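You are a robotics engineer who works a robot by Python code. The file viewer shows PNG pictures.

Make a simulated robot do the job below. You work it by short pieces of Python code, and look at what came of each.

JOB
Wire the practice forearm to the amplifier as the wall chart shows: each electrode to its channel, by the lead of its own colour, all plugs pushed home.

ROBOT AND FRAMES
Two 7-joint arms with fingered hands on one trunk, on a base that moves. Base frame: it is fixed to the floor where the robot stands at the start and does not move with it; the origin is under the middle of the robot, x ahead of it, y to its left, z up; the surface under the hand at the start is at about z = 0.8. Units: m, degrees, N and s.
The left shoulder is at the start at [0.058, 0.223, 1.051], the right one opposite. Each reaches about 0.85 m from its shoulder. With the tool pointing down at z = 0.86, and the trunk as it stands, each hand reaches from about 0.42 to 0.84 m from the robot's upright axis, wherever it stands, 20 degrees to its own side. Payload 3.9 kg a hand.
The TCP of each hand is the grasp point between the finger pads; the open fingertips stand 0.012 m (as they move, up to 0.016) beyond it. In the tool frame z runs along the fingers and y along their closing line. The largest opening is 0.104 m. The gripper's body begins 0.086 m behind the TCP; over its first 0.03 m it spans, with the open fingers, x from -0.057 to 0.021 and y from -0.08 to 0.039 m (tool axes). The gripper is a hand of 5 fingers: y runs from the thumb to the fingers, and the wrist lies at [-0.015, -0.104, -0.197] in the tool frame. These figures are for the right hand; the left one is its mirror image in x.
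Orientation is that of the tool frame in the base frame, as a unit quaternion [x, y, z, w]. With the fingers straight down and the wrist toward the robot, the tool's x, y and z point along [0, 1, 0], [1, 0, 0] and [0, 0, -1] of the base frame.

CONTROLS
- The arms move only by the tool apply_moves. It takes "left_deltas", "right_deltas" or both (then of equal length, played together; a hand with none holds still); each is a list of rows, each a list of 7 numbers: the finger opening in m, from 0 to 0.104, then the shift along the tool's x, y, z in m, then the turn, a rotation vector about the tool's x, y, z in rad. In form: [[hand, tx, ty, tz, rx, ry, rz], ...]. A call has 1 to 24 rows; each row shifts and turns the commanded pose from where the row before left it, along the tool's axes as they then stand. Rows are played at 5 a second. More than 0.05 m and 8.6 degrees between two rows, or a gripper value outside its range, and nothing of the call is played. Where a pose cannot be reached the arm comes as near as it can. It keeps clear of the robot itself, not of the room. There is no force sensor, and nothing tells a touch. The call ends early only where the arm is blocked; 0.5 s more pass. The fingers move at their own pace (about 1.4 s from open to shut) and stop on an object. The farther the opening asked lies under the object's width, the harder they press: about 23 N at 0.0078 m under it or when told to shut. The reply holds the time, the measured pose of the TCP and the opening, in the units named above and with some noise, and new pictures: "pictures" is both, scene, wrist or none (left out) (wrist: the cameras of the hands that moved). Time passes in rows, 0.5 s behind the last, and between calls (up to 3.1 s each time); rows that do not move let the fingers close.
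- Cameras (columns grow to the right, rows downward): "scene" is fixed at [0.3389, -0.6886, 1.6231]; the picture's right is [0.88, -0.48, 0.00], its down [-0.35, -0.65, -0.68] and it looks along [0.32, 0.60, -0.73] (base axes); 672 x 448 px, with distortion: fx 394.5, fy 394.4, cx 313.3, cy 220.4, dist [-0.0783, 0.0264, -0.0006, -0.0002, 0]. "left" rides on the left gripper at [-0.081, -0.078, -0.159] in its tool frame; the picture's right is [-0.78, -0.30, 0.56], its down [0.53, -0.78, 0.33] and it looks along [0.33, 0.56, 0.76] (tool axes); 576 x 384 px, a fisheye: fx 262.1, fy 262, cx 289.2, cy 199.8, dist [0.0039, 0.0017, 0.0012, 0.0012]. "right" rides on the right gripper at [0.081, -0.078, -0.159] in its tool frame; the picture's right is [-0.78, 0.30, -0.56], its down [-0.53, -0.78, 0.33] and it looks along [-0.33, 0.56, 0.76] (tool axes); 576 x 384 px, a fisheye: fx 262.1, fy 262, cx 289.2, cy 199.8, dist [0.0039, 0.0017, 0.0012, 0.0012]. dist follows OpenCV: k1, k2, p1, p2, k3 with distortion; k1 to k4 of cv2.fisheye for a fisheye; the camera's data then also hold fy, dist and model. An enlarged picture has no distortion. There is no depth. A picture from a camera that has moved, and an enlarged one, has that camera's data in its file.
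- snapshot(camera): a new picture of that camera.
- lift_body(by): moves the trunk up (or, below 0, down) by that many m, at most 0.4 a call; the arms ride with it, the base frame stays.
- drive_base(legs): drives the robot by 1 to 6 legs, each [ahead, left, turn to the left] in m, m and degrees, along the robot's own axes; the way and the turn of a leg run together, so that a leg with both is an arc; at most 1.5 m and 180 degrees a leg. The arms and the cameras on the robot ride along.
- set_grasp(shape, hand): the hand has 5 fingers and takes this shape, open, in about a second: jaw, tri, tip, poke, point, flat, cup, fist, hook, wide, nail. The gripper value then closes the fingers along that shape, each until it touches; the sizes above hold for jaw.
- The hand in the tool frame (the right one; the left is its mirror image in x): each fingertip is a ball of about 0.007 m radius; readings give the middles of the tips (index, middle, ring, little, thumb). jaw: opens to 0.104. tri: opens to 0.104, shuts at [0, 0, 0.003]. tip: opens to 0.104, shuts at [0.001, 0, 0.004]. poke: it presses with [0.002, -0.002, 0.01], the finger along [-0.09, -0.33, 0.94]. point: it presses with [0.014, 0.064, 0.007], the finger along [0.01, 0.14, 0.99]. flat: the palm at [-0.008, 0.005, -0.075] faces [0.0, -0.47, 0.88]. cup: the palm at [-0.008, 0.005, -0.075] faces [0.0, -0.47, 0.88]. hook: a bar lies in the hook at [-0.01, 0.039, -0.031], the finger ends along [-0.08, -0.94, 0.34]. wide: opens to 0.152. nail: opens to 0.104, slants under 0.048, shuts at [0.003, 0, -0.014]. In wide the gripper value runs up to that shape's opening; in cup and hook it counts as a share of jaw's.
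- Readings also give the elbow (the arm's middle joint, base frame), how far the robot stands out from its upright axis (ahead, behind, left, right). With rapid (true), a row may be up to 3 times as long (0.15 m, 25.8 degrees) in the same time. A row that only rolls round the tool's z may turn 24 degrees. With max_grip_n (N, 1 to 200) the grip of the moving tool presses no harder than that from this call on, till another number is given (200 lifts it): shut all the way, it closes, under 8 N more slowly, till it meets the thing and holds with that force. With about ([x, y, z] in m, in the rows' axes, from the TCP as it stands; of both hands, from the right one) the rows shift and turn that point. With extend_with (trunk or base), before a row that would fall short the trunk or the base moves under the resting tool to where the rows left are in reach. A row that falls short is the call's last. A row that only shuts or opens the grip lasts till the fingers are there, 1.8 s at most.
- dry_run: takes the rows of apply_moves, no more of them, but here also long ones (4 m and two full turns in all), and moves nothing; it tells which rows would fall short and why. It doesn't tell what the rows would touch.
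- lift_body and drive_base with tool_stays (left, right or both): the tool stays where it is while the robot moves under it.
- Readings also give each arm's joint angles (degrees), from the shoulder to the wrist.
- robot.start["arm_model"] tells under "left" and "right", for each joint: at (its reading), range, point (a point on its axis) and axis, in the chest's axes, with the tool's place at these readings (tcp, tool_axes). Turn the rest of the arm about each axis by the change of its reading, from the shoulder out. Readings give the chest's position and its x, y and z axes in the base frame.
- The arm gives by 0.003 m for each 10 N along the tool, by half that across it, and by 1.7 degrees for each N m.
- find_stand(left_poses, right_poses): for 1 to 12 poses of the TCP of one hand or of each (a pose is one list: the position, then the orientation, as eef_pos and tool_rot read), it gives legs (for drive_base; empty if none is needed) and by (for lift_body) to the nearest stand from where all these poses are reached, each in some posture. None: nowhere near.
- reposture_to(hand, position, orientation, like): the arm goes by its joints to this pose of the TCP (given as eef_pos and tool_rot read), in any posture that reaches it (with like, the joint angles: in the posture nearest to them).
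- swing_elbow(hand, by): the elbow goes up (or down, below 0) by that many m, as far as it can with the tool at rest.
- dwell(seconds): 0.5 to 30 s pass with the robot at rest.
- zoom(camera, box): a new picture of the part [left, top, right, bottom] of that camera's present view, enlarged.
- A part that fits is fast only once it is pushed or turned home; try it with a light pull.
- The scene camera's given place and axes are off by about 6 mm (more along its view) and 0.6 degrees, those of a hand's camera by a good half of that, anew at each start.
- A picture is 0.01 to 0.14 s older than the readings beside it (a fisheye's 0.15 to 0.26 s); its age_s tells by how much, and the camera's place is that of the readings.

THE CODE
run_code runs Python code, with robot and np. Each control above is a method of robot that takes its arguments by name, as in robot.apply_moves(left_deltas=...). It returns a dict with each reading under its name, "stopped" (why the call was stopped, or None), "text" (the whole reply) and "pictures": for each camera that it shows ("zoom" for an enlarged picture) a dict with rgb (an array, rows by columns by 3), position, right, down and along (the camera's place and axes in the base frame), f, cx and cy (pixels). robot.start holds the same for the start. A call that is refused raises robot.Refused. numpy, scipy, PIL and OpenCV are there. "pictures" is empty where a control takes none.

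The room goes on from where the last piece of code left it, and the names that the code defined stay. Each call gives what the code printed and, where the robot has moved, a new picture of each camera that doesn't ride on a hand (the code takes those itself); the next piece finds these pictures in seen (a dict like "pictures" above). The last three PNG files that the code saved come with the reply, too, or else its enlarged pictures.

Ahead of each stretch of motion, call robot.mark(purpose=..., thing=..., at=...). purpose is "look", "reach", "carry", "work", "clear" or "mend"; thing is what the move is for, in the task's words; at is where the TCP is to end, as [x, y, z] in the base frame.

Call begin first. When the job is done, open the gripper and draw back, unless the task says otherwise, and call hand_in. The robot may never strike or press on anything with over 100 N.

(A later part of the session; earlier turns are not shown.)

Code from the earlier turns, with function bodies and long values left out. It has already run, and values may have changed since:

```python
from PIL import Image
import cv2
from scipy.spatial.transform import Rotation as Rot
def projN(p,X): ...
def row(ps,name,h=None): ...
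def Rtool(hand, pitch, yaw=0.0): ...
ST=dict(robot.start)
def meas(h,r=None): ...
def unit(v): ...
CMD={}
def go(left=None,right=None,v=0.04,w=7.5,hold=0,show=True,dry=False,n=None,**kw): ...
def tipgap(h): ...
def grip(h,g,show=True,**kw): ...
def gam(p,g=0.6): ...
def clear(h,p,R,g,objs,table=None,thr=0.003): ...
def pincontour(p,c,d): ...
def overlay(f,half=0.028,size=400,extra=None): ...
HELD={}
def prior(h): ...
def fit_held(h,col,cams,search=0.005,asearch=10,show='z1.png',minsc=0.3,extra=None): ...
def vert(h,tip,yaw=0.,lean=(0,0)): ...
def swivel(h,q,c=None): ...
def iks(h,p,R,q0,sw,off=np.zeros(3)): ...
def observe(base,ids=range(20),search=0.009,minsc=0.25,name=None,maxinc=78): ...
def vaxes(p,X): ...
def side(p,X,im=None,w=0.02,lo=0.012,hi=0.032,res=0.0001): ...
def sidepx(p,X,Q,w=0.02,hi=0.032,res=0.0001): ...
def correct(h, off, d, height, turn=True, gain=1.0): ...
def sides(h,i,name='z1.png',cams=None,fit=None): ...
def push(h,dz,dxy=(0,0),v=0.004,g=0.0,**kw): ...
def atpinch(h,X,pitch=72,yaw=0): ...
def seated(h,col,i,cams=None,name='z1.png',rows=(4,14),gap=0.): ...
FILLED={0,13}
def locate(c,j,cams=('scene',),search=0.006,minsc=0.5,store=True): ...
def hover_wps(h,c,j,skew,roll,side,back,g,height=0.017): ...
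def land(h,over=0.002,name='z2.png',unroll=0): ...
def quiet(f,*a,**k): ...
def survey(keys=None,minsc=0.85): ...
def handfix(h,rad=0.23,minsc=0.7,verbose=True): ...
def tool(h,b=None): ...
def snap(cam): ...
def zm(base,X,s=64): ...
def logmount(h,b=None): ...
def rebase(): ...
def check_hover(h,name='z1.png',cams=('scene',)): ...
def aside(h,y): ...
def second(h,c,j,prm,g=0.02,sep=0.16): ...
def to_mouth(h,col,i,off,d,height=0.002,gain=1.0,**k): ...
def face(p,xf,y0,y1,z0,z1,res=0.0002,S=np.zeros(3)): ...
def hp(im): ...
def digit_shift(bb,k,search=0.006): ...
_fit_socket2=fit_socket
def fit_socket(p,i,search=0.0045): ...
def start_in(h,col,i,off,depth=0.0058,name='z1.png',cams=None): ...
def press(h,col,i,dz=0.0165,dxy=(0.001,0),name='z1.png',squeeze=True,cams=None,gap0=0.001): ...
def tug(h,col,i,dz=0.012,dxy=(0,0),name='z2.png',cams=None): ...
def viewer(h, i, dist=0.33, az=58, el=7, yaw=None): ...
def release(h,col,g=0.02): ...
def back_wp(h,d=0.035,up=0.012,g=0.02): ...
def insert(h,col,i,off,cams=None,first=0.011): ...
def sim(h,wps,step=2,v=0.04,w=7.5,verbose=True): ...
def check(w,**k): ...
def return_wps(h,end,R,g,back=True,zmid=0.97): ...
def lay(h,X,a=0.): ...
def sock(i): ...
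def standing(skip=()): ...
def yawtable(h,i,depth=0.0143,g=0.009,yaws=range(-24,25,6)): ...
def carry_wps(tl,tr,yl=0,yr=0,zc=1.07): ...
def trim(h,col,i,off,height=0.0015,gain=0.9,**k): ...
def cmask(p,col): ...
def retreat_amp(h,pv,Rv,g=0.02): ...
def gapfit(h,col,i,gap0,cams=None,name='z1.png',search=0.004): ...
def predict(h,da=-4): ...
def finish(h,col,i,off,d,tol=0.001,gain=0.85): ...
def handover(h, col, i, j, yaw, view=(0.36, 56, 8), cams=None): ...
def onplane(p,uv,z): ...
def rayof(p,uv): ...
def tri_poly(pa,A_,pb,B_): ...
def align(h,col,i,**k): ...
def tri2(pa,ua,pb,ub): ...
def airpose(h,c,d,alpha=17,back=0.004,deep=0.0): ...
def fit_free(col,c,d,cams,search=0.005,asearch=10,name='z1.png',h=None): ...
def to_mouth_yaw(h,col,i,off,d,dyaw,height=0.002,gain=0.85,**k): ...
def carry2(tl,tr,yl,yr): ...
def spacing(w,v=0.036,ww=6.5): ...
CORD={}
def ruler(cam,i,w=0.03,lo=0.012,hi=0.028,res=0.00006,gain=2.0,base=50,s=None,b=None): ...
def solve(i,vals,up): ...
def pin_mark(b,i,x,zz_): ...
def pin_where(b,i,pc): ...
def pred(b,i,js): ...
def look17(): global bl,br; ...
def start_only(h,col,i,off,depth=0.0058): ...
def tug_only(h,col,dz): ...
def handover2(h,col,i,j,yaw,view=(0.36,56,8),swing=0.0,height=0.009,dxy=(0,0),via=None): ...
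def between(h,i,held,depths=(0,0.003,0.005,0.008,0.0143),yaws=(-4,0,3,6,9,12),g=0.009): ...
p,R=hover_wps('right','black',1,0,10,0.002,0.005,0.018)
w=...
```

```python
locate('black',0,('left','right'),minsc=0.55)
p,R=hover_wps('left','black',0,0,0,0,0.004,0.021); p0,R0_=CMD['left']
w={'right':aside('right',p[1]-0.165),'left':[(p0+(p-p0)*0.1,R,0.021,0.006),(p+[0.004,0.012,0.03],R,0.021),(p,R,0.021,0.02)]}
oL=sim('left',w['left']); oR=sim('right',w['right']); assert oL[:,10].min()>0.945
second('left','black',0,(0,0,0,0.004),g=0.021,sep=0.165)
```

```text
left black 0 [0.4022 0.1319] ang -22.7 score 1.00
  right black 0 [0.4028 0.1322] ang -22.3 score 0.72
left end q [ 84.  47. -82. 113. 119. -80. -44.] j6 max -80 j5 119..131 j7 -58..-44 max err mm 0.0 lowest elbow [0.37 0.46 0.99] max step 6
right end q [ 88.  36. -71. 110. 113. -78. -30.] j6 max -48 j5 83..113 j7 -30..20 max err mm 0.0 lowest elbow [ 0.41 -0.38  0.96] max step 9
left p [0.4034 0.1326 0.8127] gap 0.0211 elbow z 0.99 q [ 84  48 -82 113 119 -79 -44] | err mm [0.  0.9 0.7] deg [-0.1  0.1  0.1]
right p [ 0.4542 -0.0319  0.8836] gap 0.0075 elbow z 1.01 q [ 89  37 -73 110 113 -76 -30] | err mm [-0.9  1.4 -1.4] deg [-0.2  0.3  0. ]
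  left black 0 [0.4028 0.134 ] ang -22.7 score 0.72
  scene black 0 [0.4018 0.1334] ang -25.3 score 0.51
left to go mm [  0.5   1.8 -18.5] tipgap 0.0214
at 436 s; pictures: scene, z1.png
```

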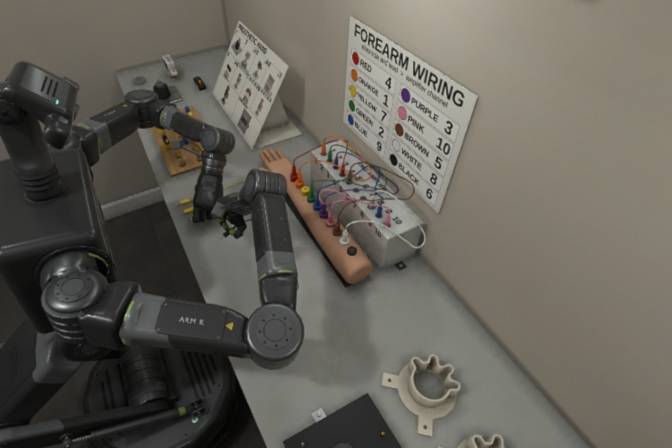

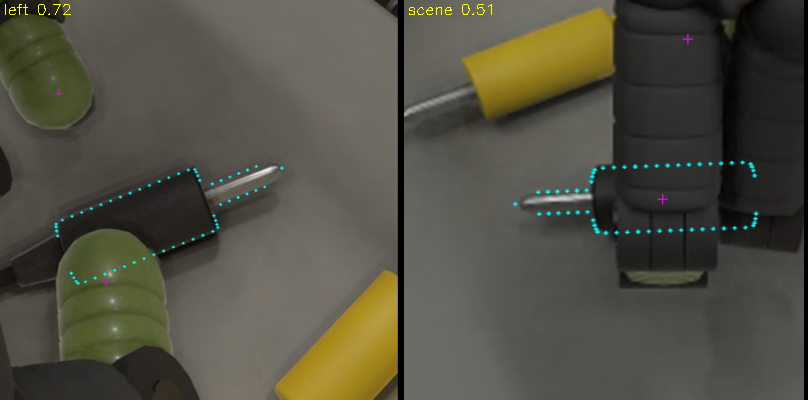

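```python
fs=land('left',over=0.002)
predict('left'); predict('right',-6)
yawtable('left',15); yawtable('right',9)
w=carry2(sock(15)+[-0.003,0,0.06],np.array([0.662,-0.245,0.967]),19,12)
for h in w: print(h,[np.round(x[0],3) for x in w[h]])
oL=sim('left',w['left']);oR=sim('right',w['right']); spacing(w)
```

```text
landed lag mm [-0.3 -0.   3.5]
left grip 0.0 reads 0.0098 tips 0.0094 [-0.0026, 0.0098, -0.0132] [-0.0029, -0.0138, -0.0152] t 437.8
tipgap 0.0077
left centre [ -6.5  -2.  -13.4] alpha 22.9 skew -2.3 miss mm [0.0, 0.2] scores [0.94, 0.78, 0.42]
left 15 {-24: -11.1, -18: -12.3, -12: -13.3, -6: -13.5, 0: -10.0, 6: -6.4, 12: -2.9, 18: 0.6, 24: 1.9}
right 9 {-24: -10.5, -18: -10.5, -12: -8.3, -6: -5.5, 0: -3.4, 6: -0.8, 12: 2.0, 18: 4.9, 24: 7.9}
left [array([0.424, 0.125, 0.892]), array([0.5  , 0.036, 1.025]), array([ 0.615, -0.065,  1.075]), array([ 0.795, -0.083,  1.019])]
right [array([ 0.475, -0.042,  0.955]), array([ 0.5  , -0.128,  1.025]), array([ 0.615, -0.226,  1.075]), array([ 0.672, -0.243,  0.999])]
left end q [110.   5. -97.  76.  26. -51.   7.] j6 max -51 j5 26..121 j7 -41..10 max err mm 0.0 lowest elbow [0.37 0.47 1.01] max step 8
right end q [  64.   72.  -45.  108.  123.  -31. -119.] j6 max -31 j5 104..123 j7 -119..-25 max err mm 0.0 lowest elbow [ 0.25 -0.52  1.  ] max step 18
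[[-0.05, 0.17, -0.06], [-0.04, 0.16, -0.04], [-0.03, 0.16, -0.02], [-0.01, 0.15, -0.0], [0.01, 0.15, 0.01], [0.03, 0.13, 0.02], [0.04, 0.13, 0.01], [0.05, 0.15, -0.0], [0.08, 0.16, -0.0], [0.12, 0.16, 0.02]]
at 439 s; pictures: scene, z2.png
```

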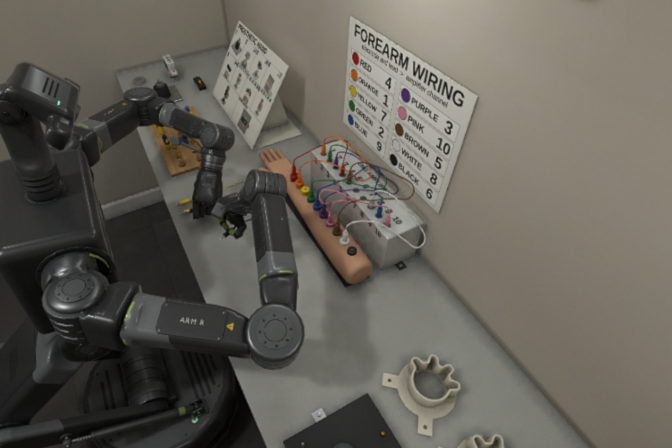

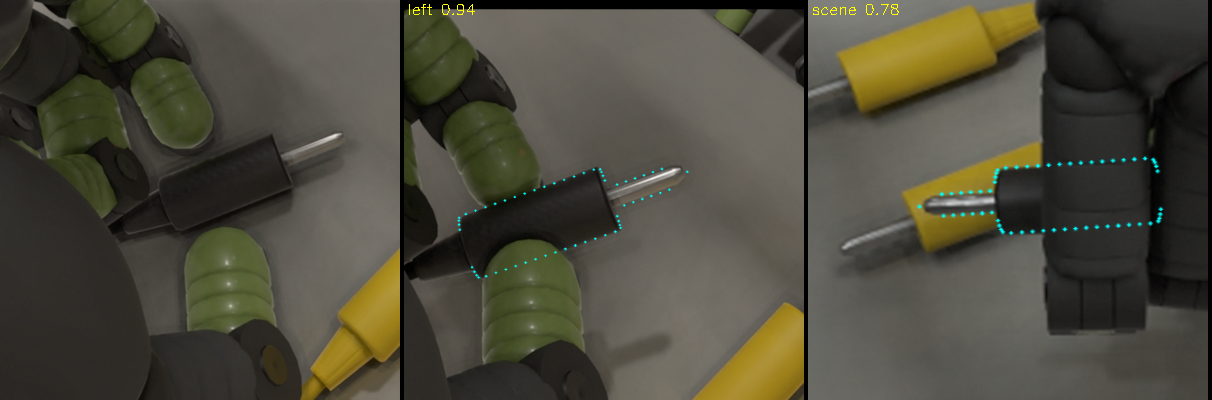

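```python
L=w['right']; L[1]=(L[1][0]+[0,-0.02,0],)+L[1][1:]; L[2]=(L[2][0]+[0,-0.015,0],)+L[2][1:]
spacing(w)
robot.mark(purpose='carry',thing='black lead, plug to channel 6',at=list(w['left'][-1][0]))
go(**w,v=0.032,w=5.5)
fs=fit_held('left','black',['right'],show='z3.png')
X=np.array([0.775,-0.095,0.955])
bs=snap('scene'); bl=snap('left'); br=snap('right')
zl=zm(bl,X,170); zr=zm(br,X,130); zs=zm(bs,X,70)
row([gam(zl,0.7),gam(zr,0.7)],'z1.png'); row([gam(zs,0.7)],'z2.png')
```

```text
[[-0.05, 0.17, -0.06], [-0.04, 0.16, -0.04], [-0.03, 0.16, -0.02], [-0.01, 0.17, -0.0], [0.01, 0.17, 0.01], [0.03, 0.15, 0.02], [0.04, 0.15, 0.01], [0.05, 0.17, -0.0], [0.08, 0.16, -0.0], [0.12, 0.16, 0.02]]
left p [ 0.7941 -0.0811  1.0184] gap 0.0060 elbow z 1.11 q [110   6 -96  78  26 -52   7] | err mm [-1.   1.7 -0.6] deg [ 0.3 -0.3 -0.2]
right p [ 0.6716 -0.2422  0.9978] gap 0.0075 elbow z 1.01 q [  67   73  -49  109  124  -28 -120] | err mm [-0.6  0.5 -1.1] deg [ 0.2 -0.2 -0.2]
left centre [ -8.1  -3.8 -14.8] alpha 18.3 skew -4.8 miss mm [0.1, 0.4] scores [0.99, 0.77]
at 447 s; pictures: scene, z3.png, z1.png, z2.png
```

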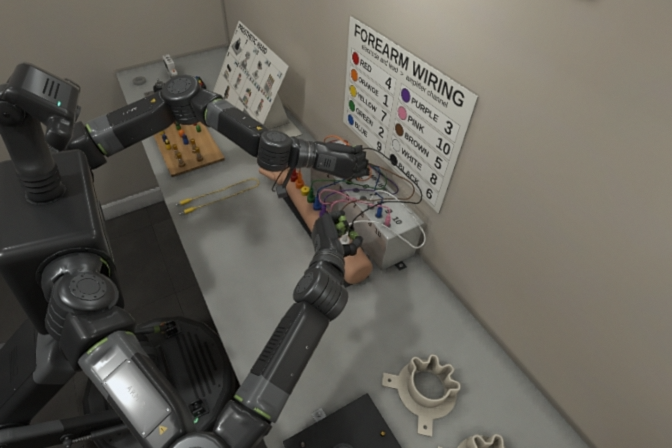

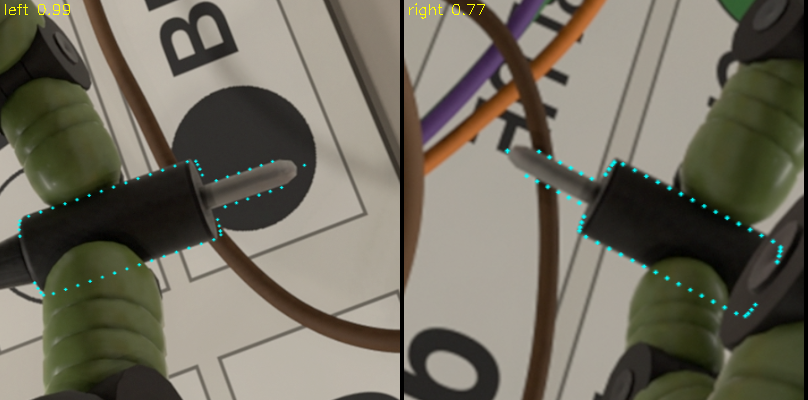

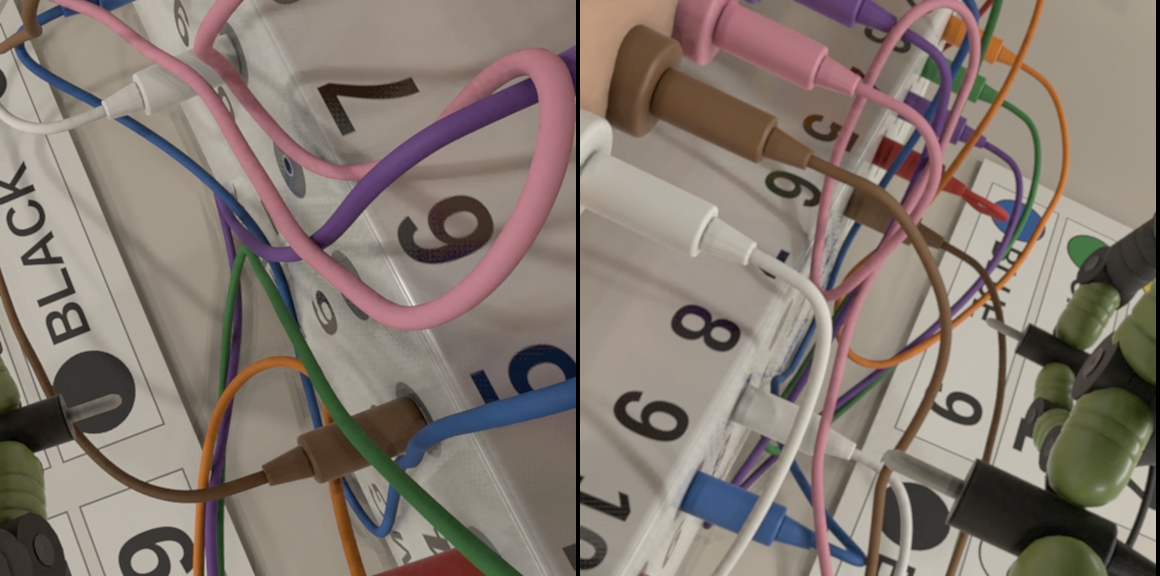

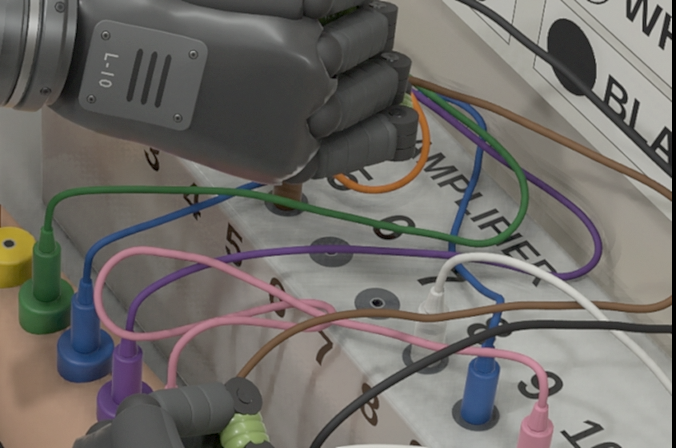

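```python
PS=dict(green=[(150,190),(200,190),(250,197),(290,208),(330,218),(370,229),(410,236),(450,241),(490,242)],purple=[(150,288),(190,270),(230,259),(280,252),(330,249),(380,249),(430,252),(480,258),(530,270)],pink=[(130,253),(170,255),(210,265),(250,281),(290,301),(330,320),(370,329),(420,339)])
PL=dict(green=[(515,576),(460,535),(400,480),(350,425),(310,370),(280,315),(255,268),(245,250)],purple=[(540,92),(480,115),(420,150),(370,190),(335,230),(305,252),(280,257),(250,243),(225,210)],pink=[(555,150),(530,225),(485,285),(430,318),(385,312),(330,272),(280,215),(240,150),(205,90),(160,55)])
for k in PS:
    a=tri_poly(zs,PS[k],zl,PL[k]); CORD[k]=a; print(k); print(np.round(np.c_[a[:,:3]*1e3,a[:,3]]).astype(int).tolist())
print(sock(15),sock(16))
```

```text
green
[[725, -39, 950, 0], [742, -49, 951, 0], [758, -63, 951, 0], [768, -76, 951, 0], [781, -86, 949, 0], [793, -97, 947, 0], [806, -106, 944, 0], [820, -114, 942, 0], [836, -119, 938, 0]]
purple
[[697, -88, 950, 0], [715, -88, 952, 0], [726, -98, 961, 0], [752, -95, 951, 0], [773, -99, 946, 1], [794, -104, 941, 1], [815, -109, 934, 0], [827, -126, 940, 0], [861, -118, 911, 0]]
pink
[[697, -72, 956, 0], [715, -72, 947, 0], [734, -73, 933, 0], [752, -76, 918, 0], [769, -81, 904, 0], [748, -137, 952, 0], [805, -90, 878, 0], [830, -93, 864, 0]]
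[ 0.7832 -0.0859  0.9298] [ 0.7832 -0.1199  0.9298]
at 447 s; pictures: none, as the robot has not moved
```

```python
HELD['left']=(HELD['left'][0]+[0.001,0.001,0.002],HELD['left'][1])   # the far camera reads this grip a little deep
p,R=vert('left',sock(15)+[0.0,0.0095,0.0055],22)
print(clear('left',p,R,0.009,standing(),None,0.003))
wp=[(p+[0,0,0.03],R,0),(p,R,0,0.007)]
o=sim('left',wp,v=0.011)
go(left=wp,v=0.011,show=False)
print(tipgap('left'))
fit_held('left','black',['right'],show=None)
off_,d_=align('left','black',15)
row([ruler('left',15,w=0.025,res=0.00008,base=10,gain=1.7),ruler('right',15,w=0.03,res=0.00008,base=10,gain=1.7)],'z2.png')
```

```text
[('tdist', 14, 'tail', np.float64(2.2))]
left end q [103.   5. -98.  77.  14. -54.  16.] j6 max -53 j5 14..22 j7 10..16 max err mm 0.0 lowest elbow [0.47 0.24 1.07] max step 3
0.007017598363793235
left centre [ -9.7  -3.3 -11.6] alpha 18.5 skew -4.7 miss mm [0.7, 3.3] scores [0.5, 0.73]
  left: tip right of hole -13.30 mm, up 4.1 mm; socket shift [ 3.  -0.8]
  right: tip right of hole -3.80 mm, up 12.0 mm; socket shift [-3.5 -4.3]
left tip-hole mm [ 7.35 13.09  7.64] lean deg [1.7 1.6] miss [3.5, 3.5] model tip [-0.1 10.1  4. ]
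at 450 s; pictures: scene, z1.png, z2.png
```

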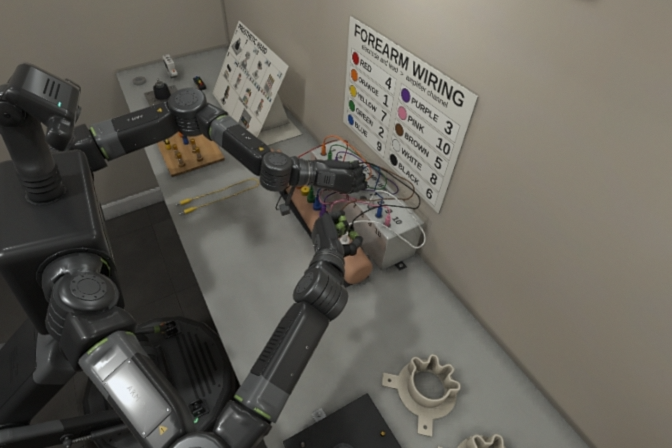

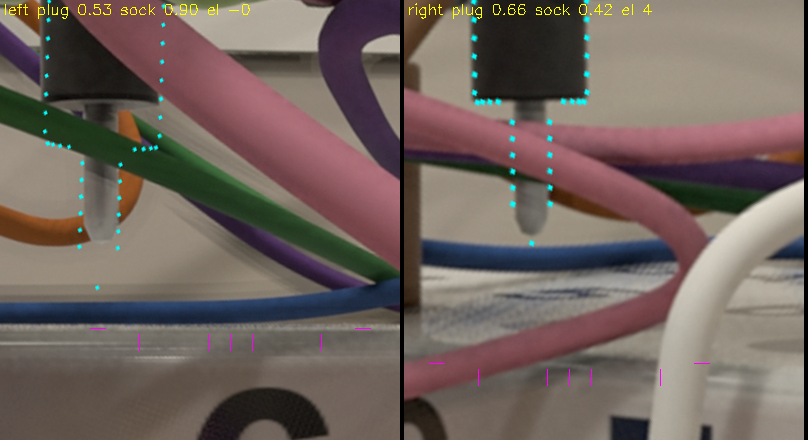

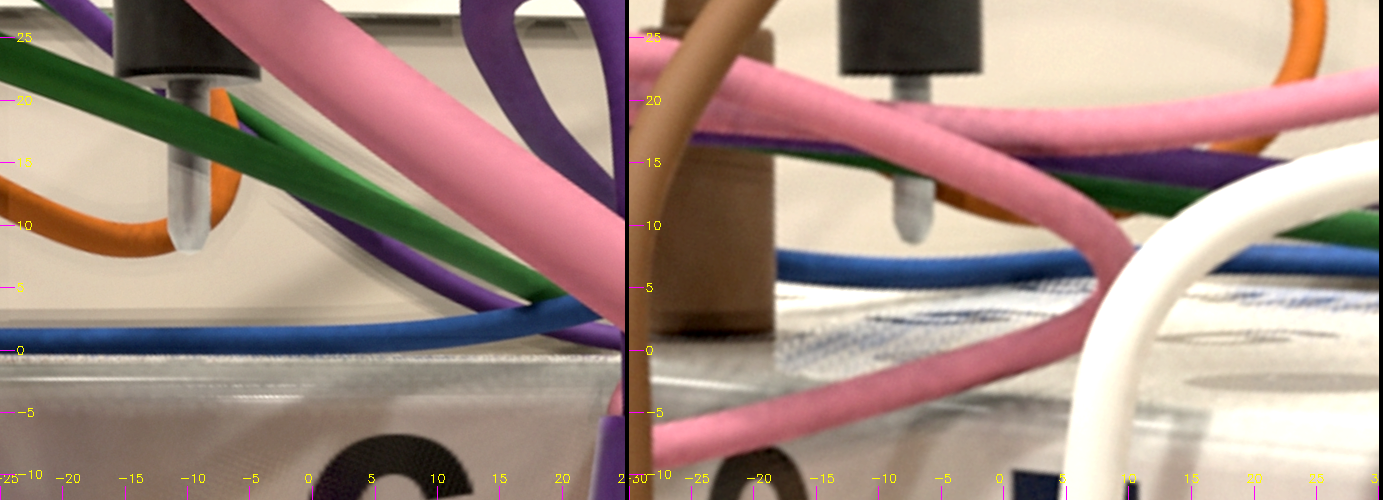

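```python
br=snap('right'); print(pred(br,15,(14,16,17)))
off_=solve(15,dict(left=-12.7,right=-7.3),9.0)
p0,R0_=CMD['left']; base=p0-off_          # commanded position that puts the tip on the hole
far=base+[-0.017,-0.020,0.004]
print(clear('left',far,R0_,0.009,standing(),None,0.004))
robot.mark(purpose='work',thing='sweep the green lead off channel 6',at=list(far))
go(left=[(p0+[0,-0.001,-0.005],R0_,0),(base+[-0.003,-0.002,0.0038],R0_,0),(far,R0_,0)],v=0.007,show=False)
row([ruler('left',15,w=0.04,res=0.0001,base=10,gain=1.7),ruler('right',15,w=0.035,res=0.0001,base=10,gain=1.7)],'z1.png')
print(tipgap('left'))
```

```text
{5: [-22.3, 1.8], 7: [25.4, -2.0], 8: [54.6, -4.3]}
off [ 2.07 12.55  9.  ] [[-0.11, -0.99], [0.71, -0.7]]
[]
0.007390089902994869
at 452 s; pictures: scene, z1.png
```

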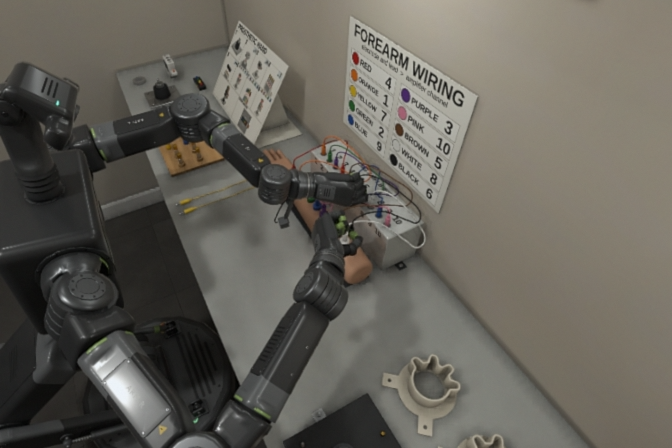

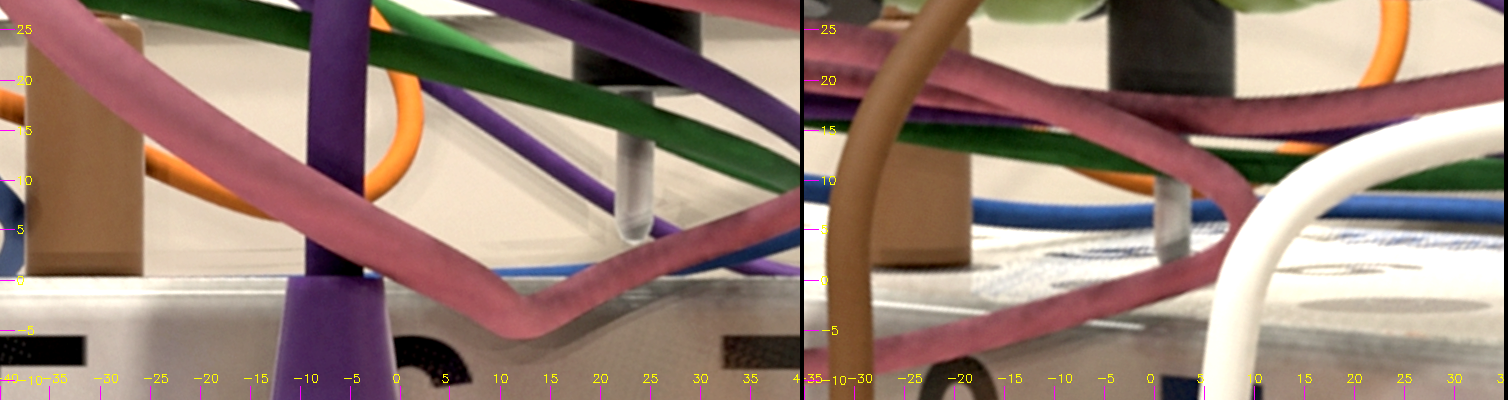

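```python
robot.mark(purpose='carry',thing='black lead, plug to channel 6',at=list(base+[0,0,0.0035]))
go(left=[(base+[0.0008,0.001,0.0035],R0_,0)],v=0.007,show=False)
bl=snap('left'); br=snap('right'); bs=snap('scene')
row([ruler('left',15,w=0.03,res=0.00008,base=10,gain=1.7,b=bl),ruler('right',15,w=0.035,res=0.00008,base=10,gain=1.7,b=br)],'z1.png')
zs=zm(bs,np.array([0.785,-0.095,0.945]),50); Image.fromarray(gam(zs,0.7)).save('z2.png')
z=zm(bl,sock(15)-[0.01,0,0.005],100); r=_fit_socket2(z,15,0.0045); print(np.round(r[0]*1e3,1),round(float(r[1]),2),pred(bl,15,(14,16,17)),pred(br,15,(14,16,17)))
```

```text
[ 2.8 -0.8] 0.75 {5: [-34.2, 0.1], 7: [33.6, -0.1], 8: [66.6, -0.1]} {5: [-22.3, 1.8], 7: [25.4, -2.0], 8: [54.6, -4.3]}
at 453 s; pictures: scene, z1.png, z2.png
```

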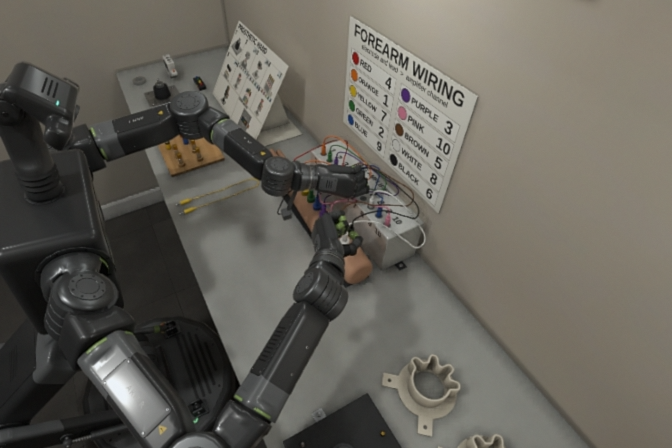

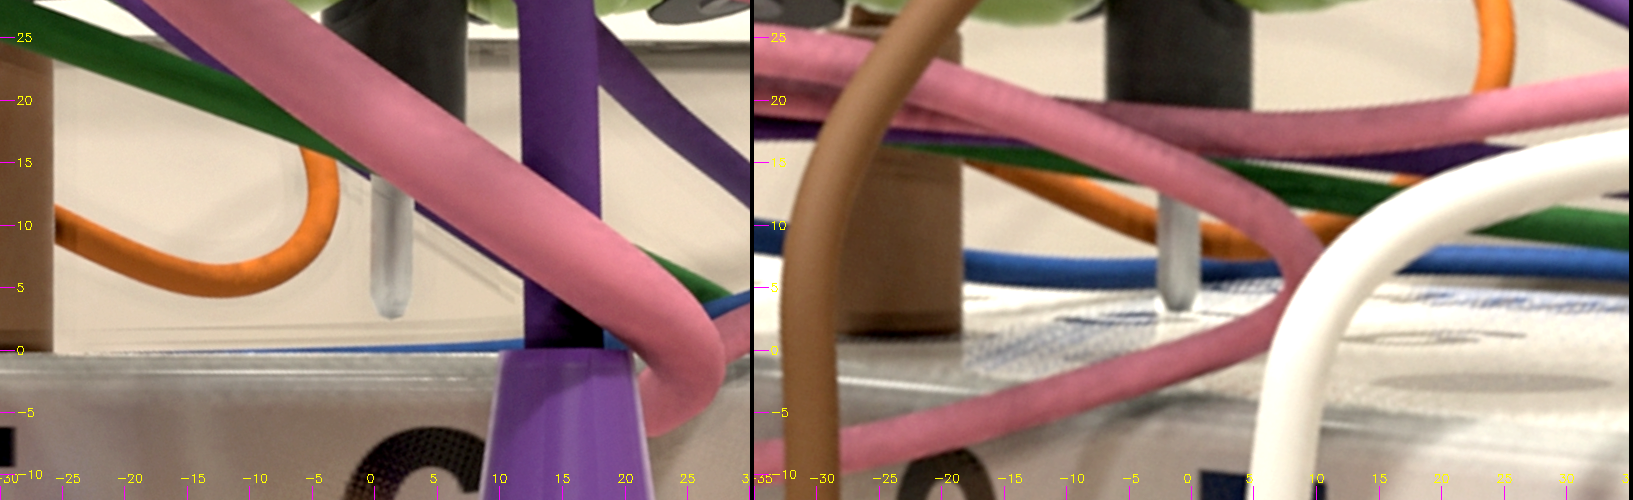

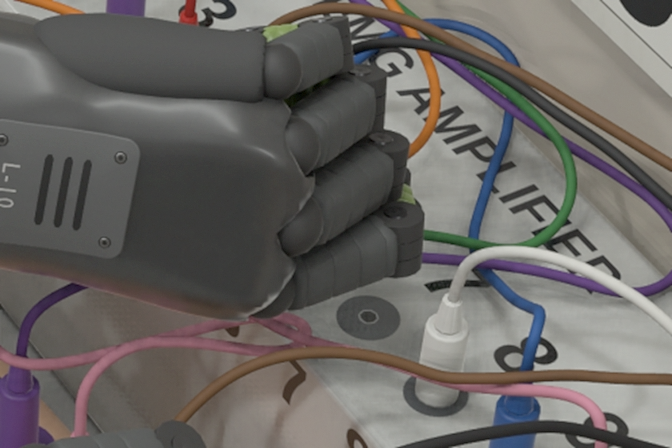

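```python
im=gam(zs,0.7).copy()
for k,cl in (('green',(255,255,0)),('purple',(0,255,255))):
    for u in projN(zs,CORD[k][:,:3]): cv2.circle(im,(int(u[0]),int(u[1])),3,cl,-1)
Image.fromarray(im).save('z1.png')
zl=zm(bl,np.array([0.77,-0.085,0.945]),150); zr=zm(br,np.array([0.78,-0.085,0.945]),90)
a=gam(zl,0.7).copy(); b_=gam(zr,0.7).copy()
for p_,im_ in ((zl,a),(zr,b_)):
    for u in projN(p_,CORD['green'][:,:3]): cv2.circle(im_,(int(u[0]),int(u[1])),3,(255,255,0),-1)
row([a,b_],'z2.png')
```

```text
at 453 s; pictures: z1.png, z2.png
```

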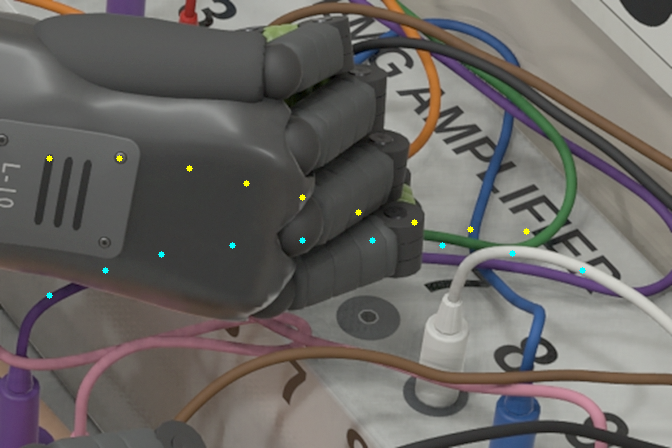

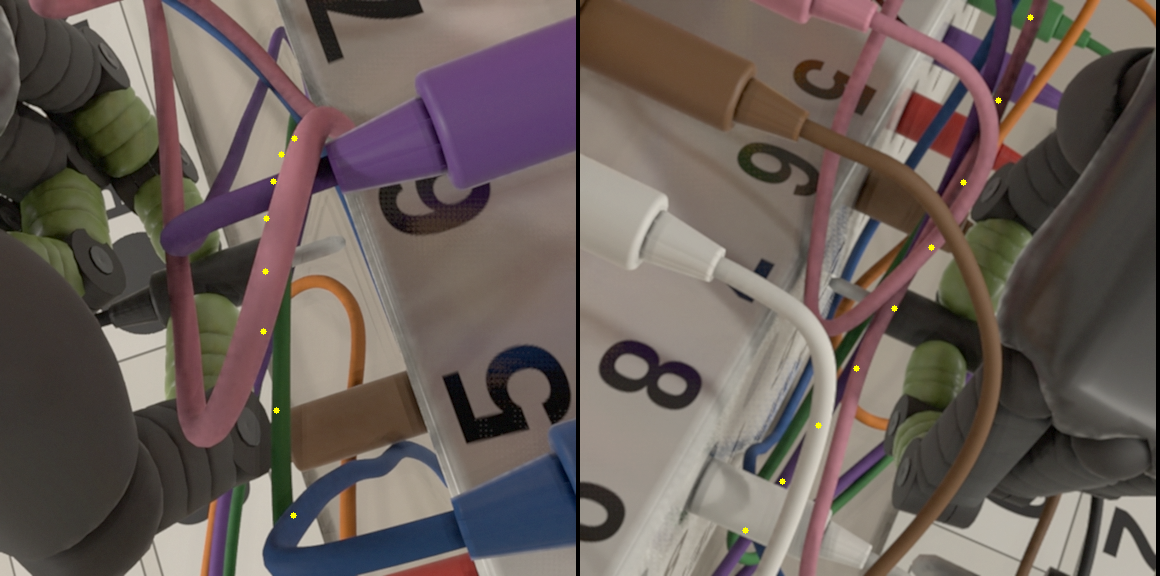

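```python
def tippose(h,piv,d,rv=(0,0,0),start=None):
    p,R=start or CMD[h]; Q=Rot.from_rotvec(np.radians(rv)).as_matrix(); return piv+Q@(p-piv)+np.array(d),Q@R
def leanrv(direction,deg): return np.cross([0,0,1.],unit([direction[0],direction[1],0]))*deg     # top toward direction
NN=np.array([0.65,0.76,0])
off_=solve(15,dict(left=-1.4,right=0.2),3.4)
tgt=np.array([0.0035,0.009,0.0012])
p,R=tippose('left',sock(15)+off_,tgt-off_,leanrv(-NN,7))
print(clear('left',p,R,0.009,standing(),None,0.003))
p1,R1=tippose('left',sock(15)+off_,(tgt-off_)*[1,1,0]*0.8,leanrv(-NN,2))
robot.mark(purpose='work',thing='ease the green lead aside with the black plug',at=list(p))
go(left=[(p1,R1,0),(p,R,0)],v=0.004,w=2.5,show=False)
def look15(w=0.03):
    global bl,br
    bl=snap('left'); br=snap('right')
    row([ruler('left',15,w=w,res=0.00008,base=10,gain=1.7,b=bl),ruler('right',15,w=0.035,res=0.00008,base=10,gain=1.7,b=br)],'z1.png')
    z=zm(bl,sock(15)-[0.01,0,0.005],100); r=_fit_socket2(z,15,0.0045); print(np.round(r[0]*1e3,1),round(float(r[1]),2),pred(bl,15,(14,16)),pred(br,15,(14,16)),'lag',np.round((meas('left')[0]-CMD['left'][0])*1e3,1),np.round(bl['position'],3))
look15(0.04)
```

```text
off [1.58 1.32 3.4 ] [[-0.05, -1.0], [0.71, -0.7]]
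[]
[ 1.6 -1.6] 0.9 {5: [-34.4, 0.4], 7: [33.1, -0.4]} {5: [-22.3, 1.8], 7: [25.4, -2.0]} lag [0.3 0.7 1.3] [ 0.605 -0.068  0.909]
at 455 s; pictures: scene, z1.png
```

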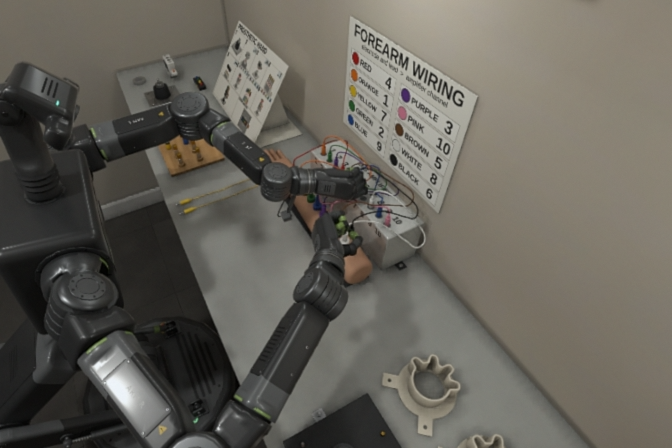

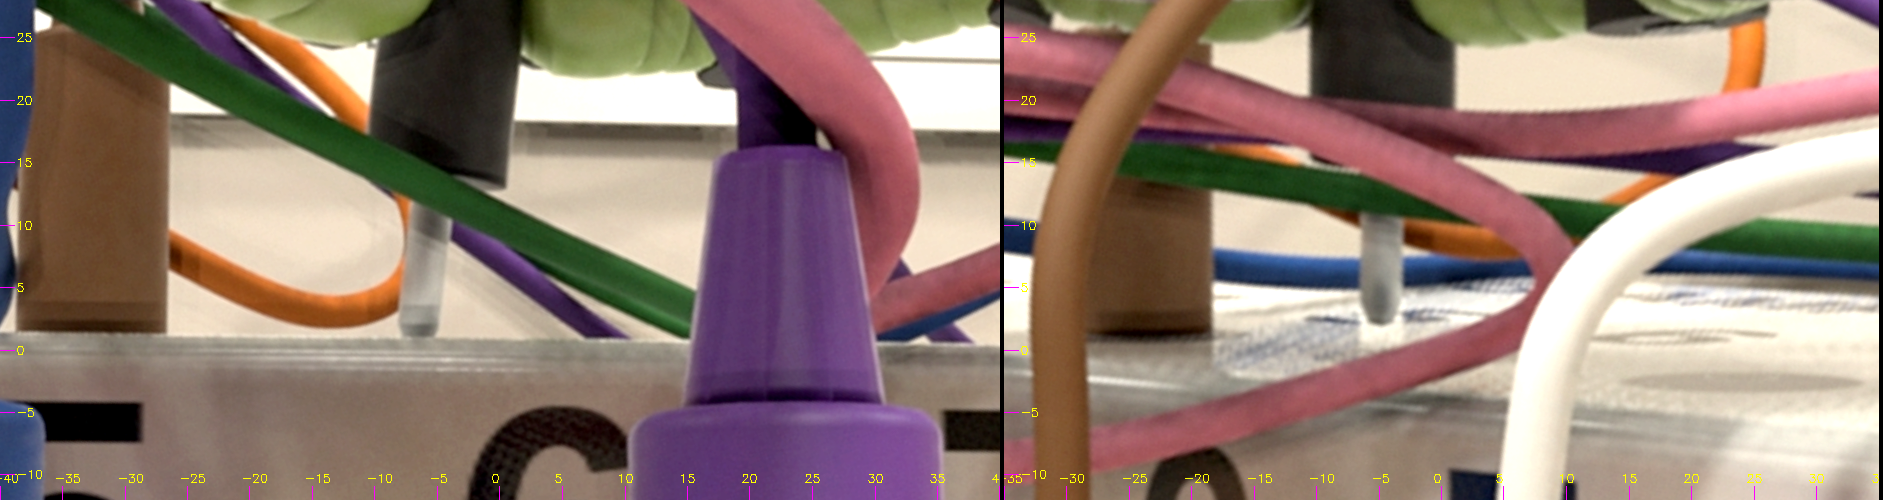

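```python
off_=solve(15,dict(left=-8.6,right=-3.7),2.0)
tgt=np.array([0.0,0.0195,0.003]); p0,R0_=CMD['left']; p=p0+tgt-off_
print(clear('left',p,R0_,0.009,standing(),None,0.003), clear('left',p-[0,0,0.003],R0_,0.009,standing(),None,0.003))
go(left=[(p0+[-0.001,0.002,0.003],R0_,0),(p+[0,0,0.001],R0_,0)],v=0.004,show=False)
look15(0.04)
```

```text
off [2.99 8.34 2.  ] [[-0.1, -0.99], [0.71, -0.7]]
[('tball', 14, 'body', np.float64(2.6)), ('tdist', 14, 'body', np.float64(1.9))] [('tball', 14, 'body', np.float64(1.6)), ('tdist', 14, 'body', np.float64(0.8))]
[ 2.2 -1.4] 0.95 {5: [-34.5, 0.6], 7: [32.6, -0.6]} {5: [-22.3, 1.8], 7: [25.4, -2.0]} lag [-2.4  1.9  1.5] [ 0.602 -0.057  0.911]
at 456 s; pictures: scene, z1.png
```

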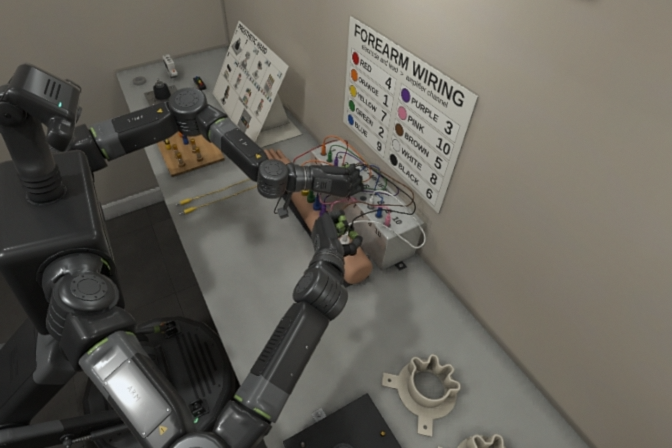

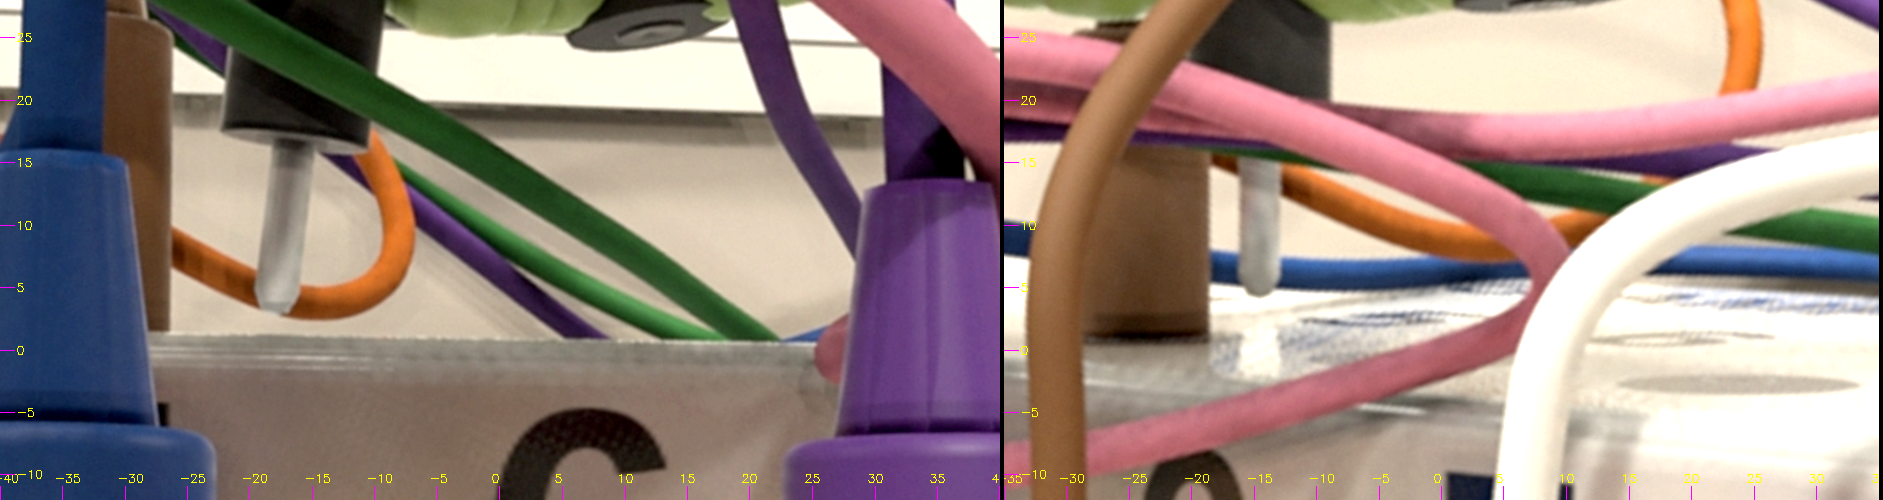

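```python
off_=solve(15,dict(left=-20.0,right=-13.3),3.7)
p0,R0_=CMD['left']
go(left=[(p0+[0,-0.001,-0.0034],R0_,0),(p0+[-off_[0]*0.6,-0.0105,-0.0034],R0_,0)],v=0.003,show=False)
look15(0.04)
```

```text
off [ 1.05 20.09  3.7 ] [[-0.16, -0.99], [0.71, -0.7]]
[ 6.2 -1. ] 0.93 {5: [-34.4, 0.4], 7: [33.1, -0.4]} {5: [-22.3, 1.8], 7: [25.4, -2.0]} lag [-1.   0.9  1.7] [ 0.601 -0.067  0.907]
at 458 s; pictures: scene, z1.png
```

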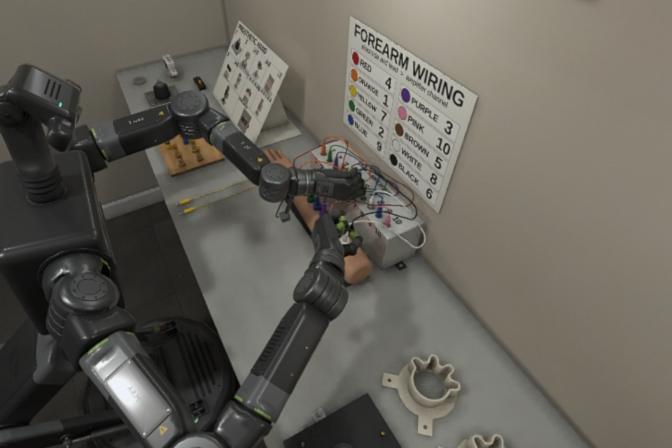

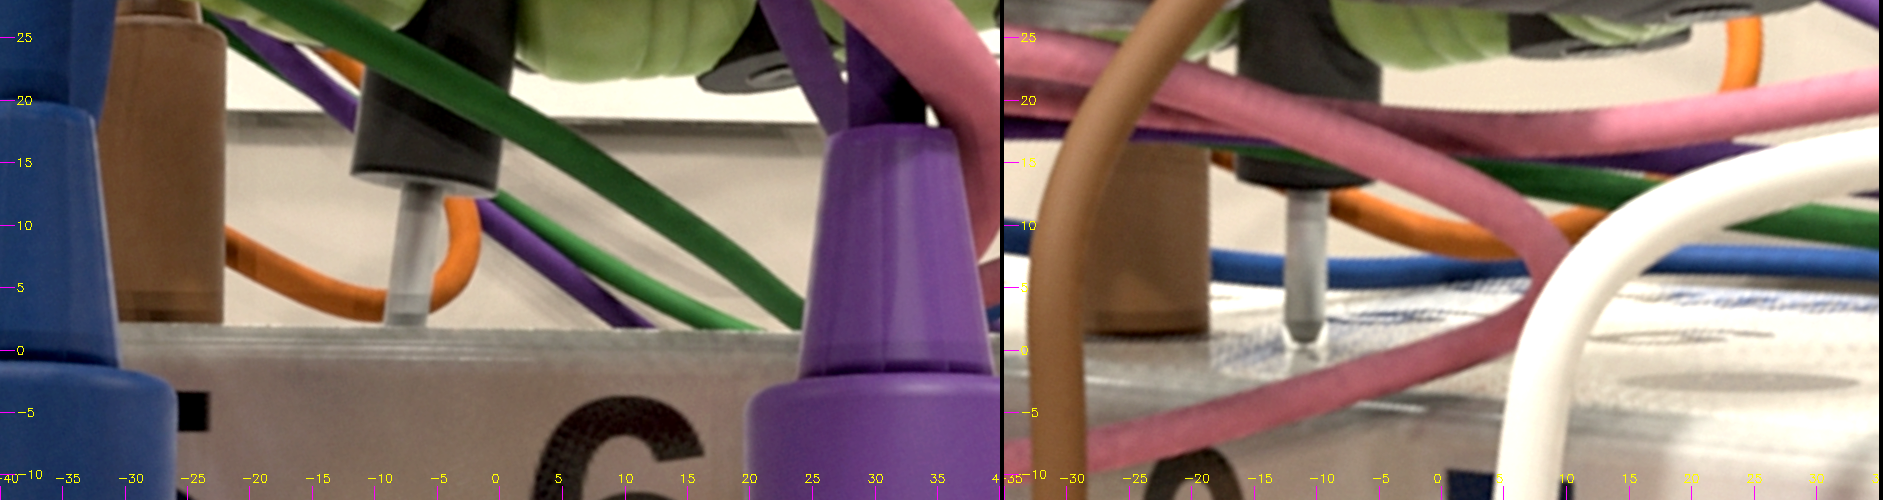

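```python
p0,R0_=CMD['left']
go(left=[(p0+[0.0003,-0.0118,0.0009],R0_,0)],v=0.003,show=False)
look15(0.04)
```

```text
[ 3.9 -0.6] 0.94 {5: [-34.2, 0.2], 7: [33.7, -0.2]} {5: [-22.3, 1.8], 7: [25.4, -2.0]} lag [ 0.3  0.3 -0.2] [ 0.602 -0.079  0.908]
at 459 s; pictures: scene, z1.png
```

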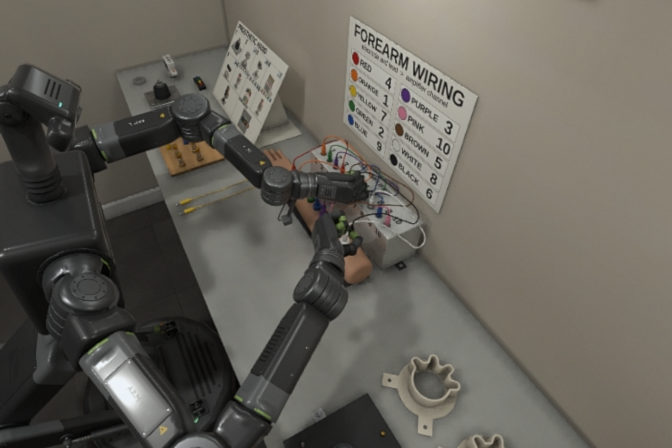

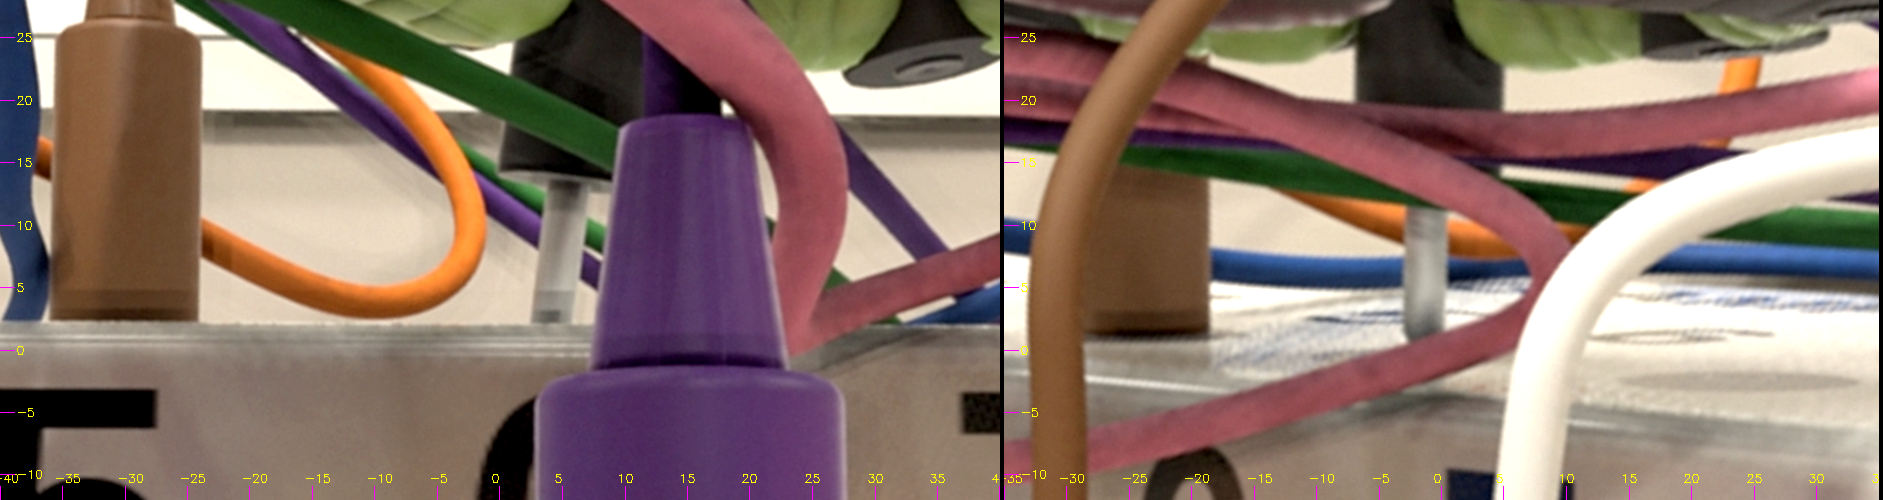

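```python
piv=sock(15)+[0,0,0.001]
robot.mark(purpose='work',thing='black plug into channel 6',at=list(CMD['left'][0]-[0,0,0.015]))
a=tippose('left',piv,[0,0,-0.003],leanrv(NN,1.5)); b=tippose('left',piv,[0,0,-0.0072],leanrv(NN,6.0))
go(left=[(a[0],a[1],0),(b[0],b[1],0)],v=0.003,w=2,show=False)
look15(0.04)
```

```text
[ 2.7 -1.2] 0.96 {5: [-34.1, 0.1], 7: [33.7, -0.1]} {5: [-22.3, 1.8], 7: [25.4, -2.0]} lag [-0.9  1.4  2.6] [ 0.6   -0.081  0.913]
at 460 s; pictures: scene, z1.png
```

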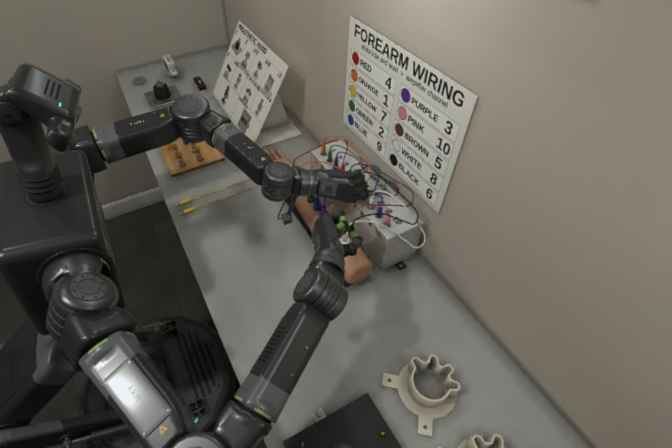

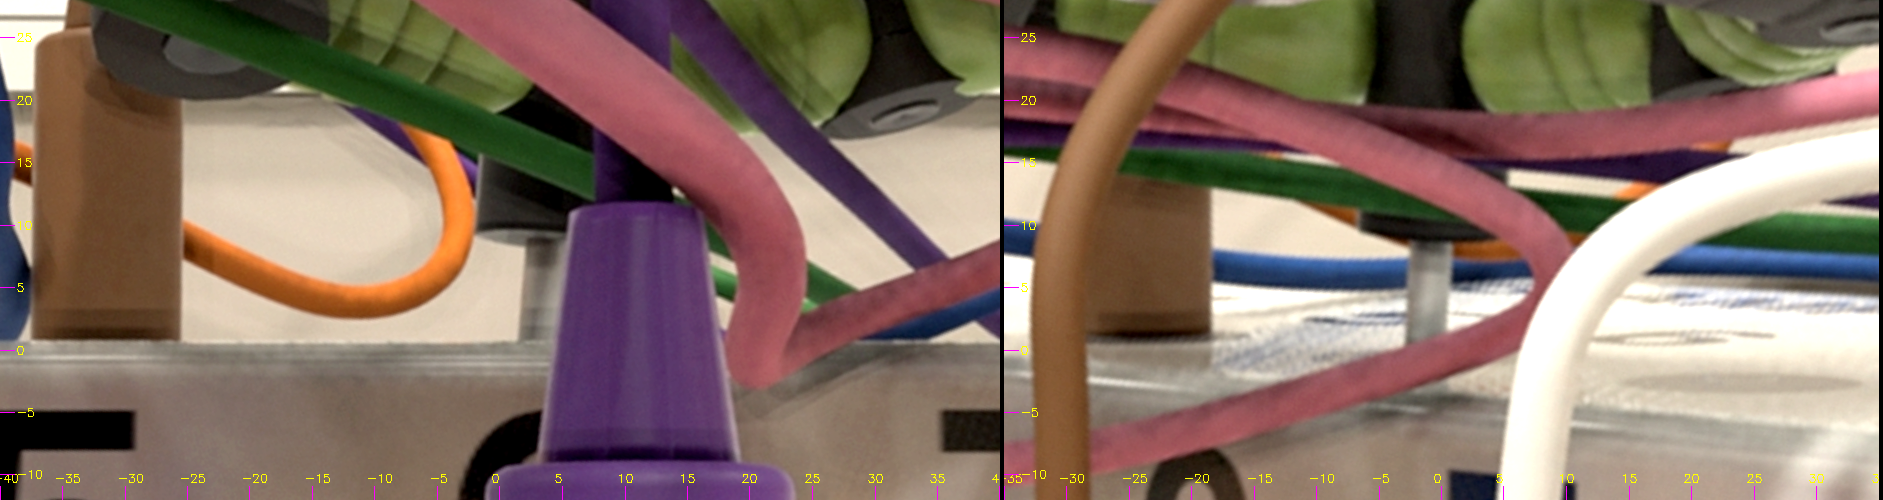

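```python
h='left'; yawv=unit([CMD[h][1][0,2],CMD[h][1][1,2]])
grip(h,0.0,False,max_grip_n=200); push(h,0.011,0.0006*yawv+[0,0.0005],v=0.003,show=False); print(ST[h+'_fingertips'][0],ST[h+'_fingertips'][4])
look15(0.04)
```

```text
[-0.0039, 0.008, -0.0131] [-0.0014, -0.0114, -0.0153]
[ 3.5 -5.5] 0.95 {5: [-34.1, 0.2], 7: [33.7, -0.2]} {5: [-22.3, 1.8], 7: [25.4, -2.0]} lag [-1.4  1.7  6.3] [ 0.601 -0.08   0.903]
at 462 s; pictures: scene, z1.png
```

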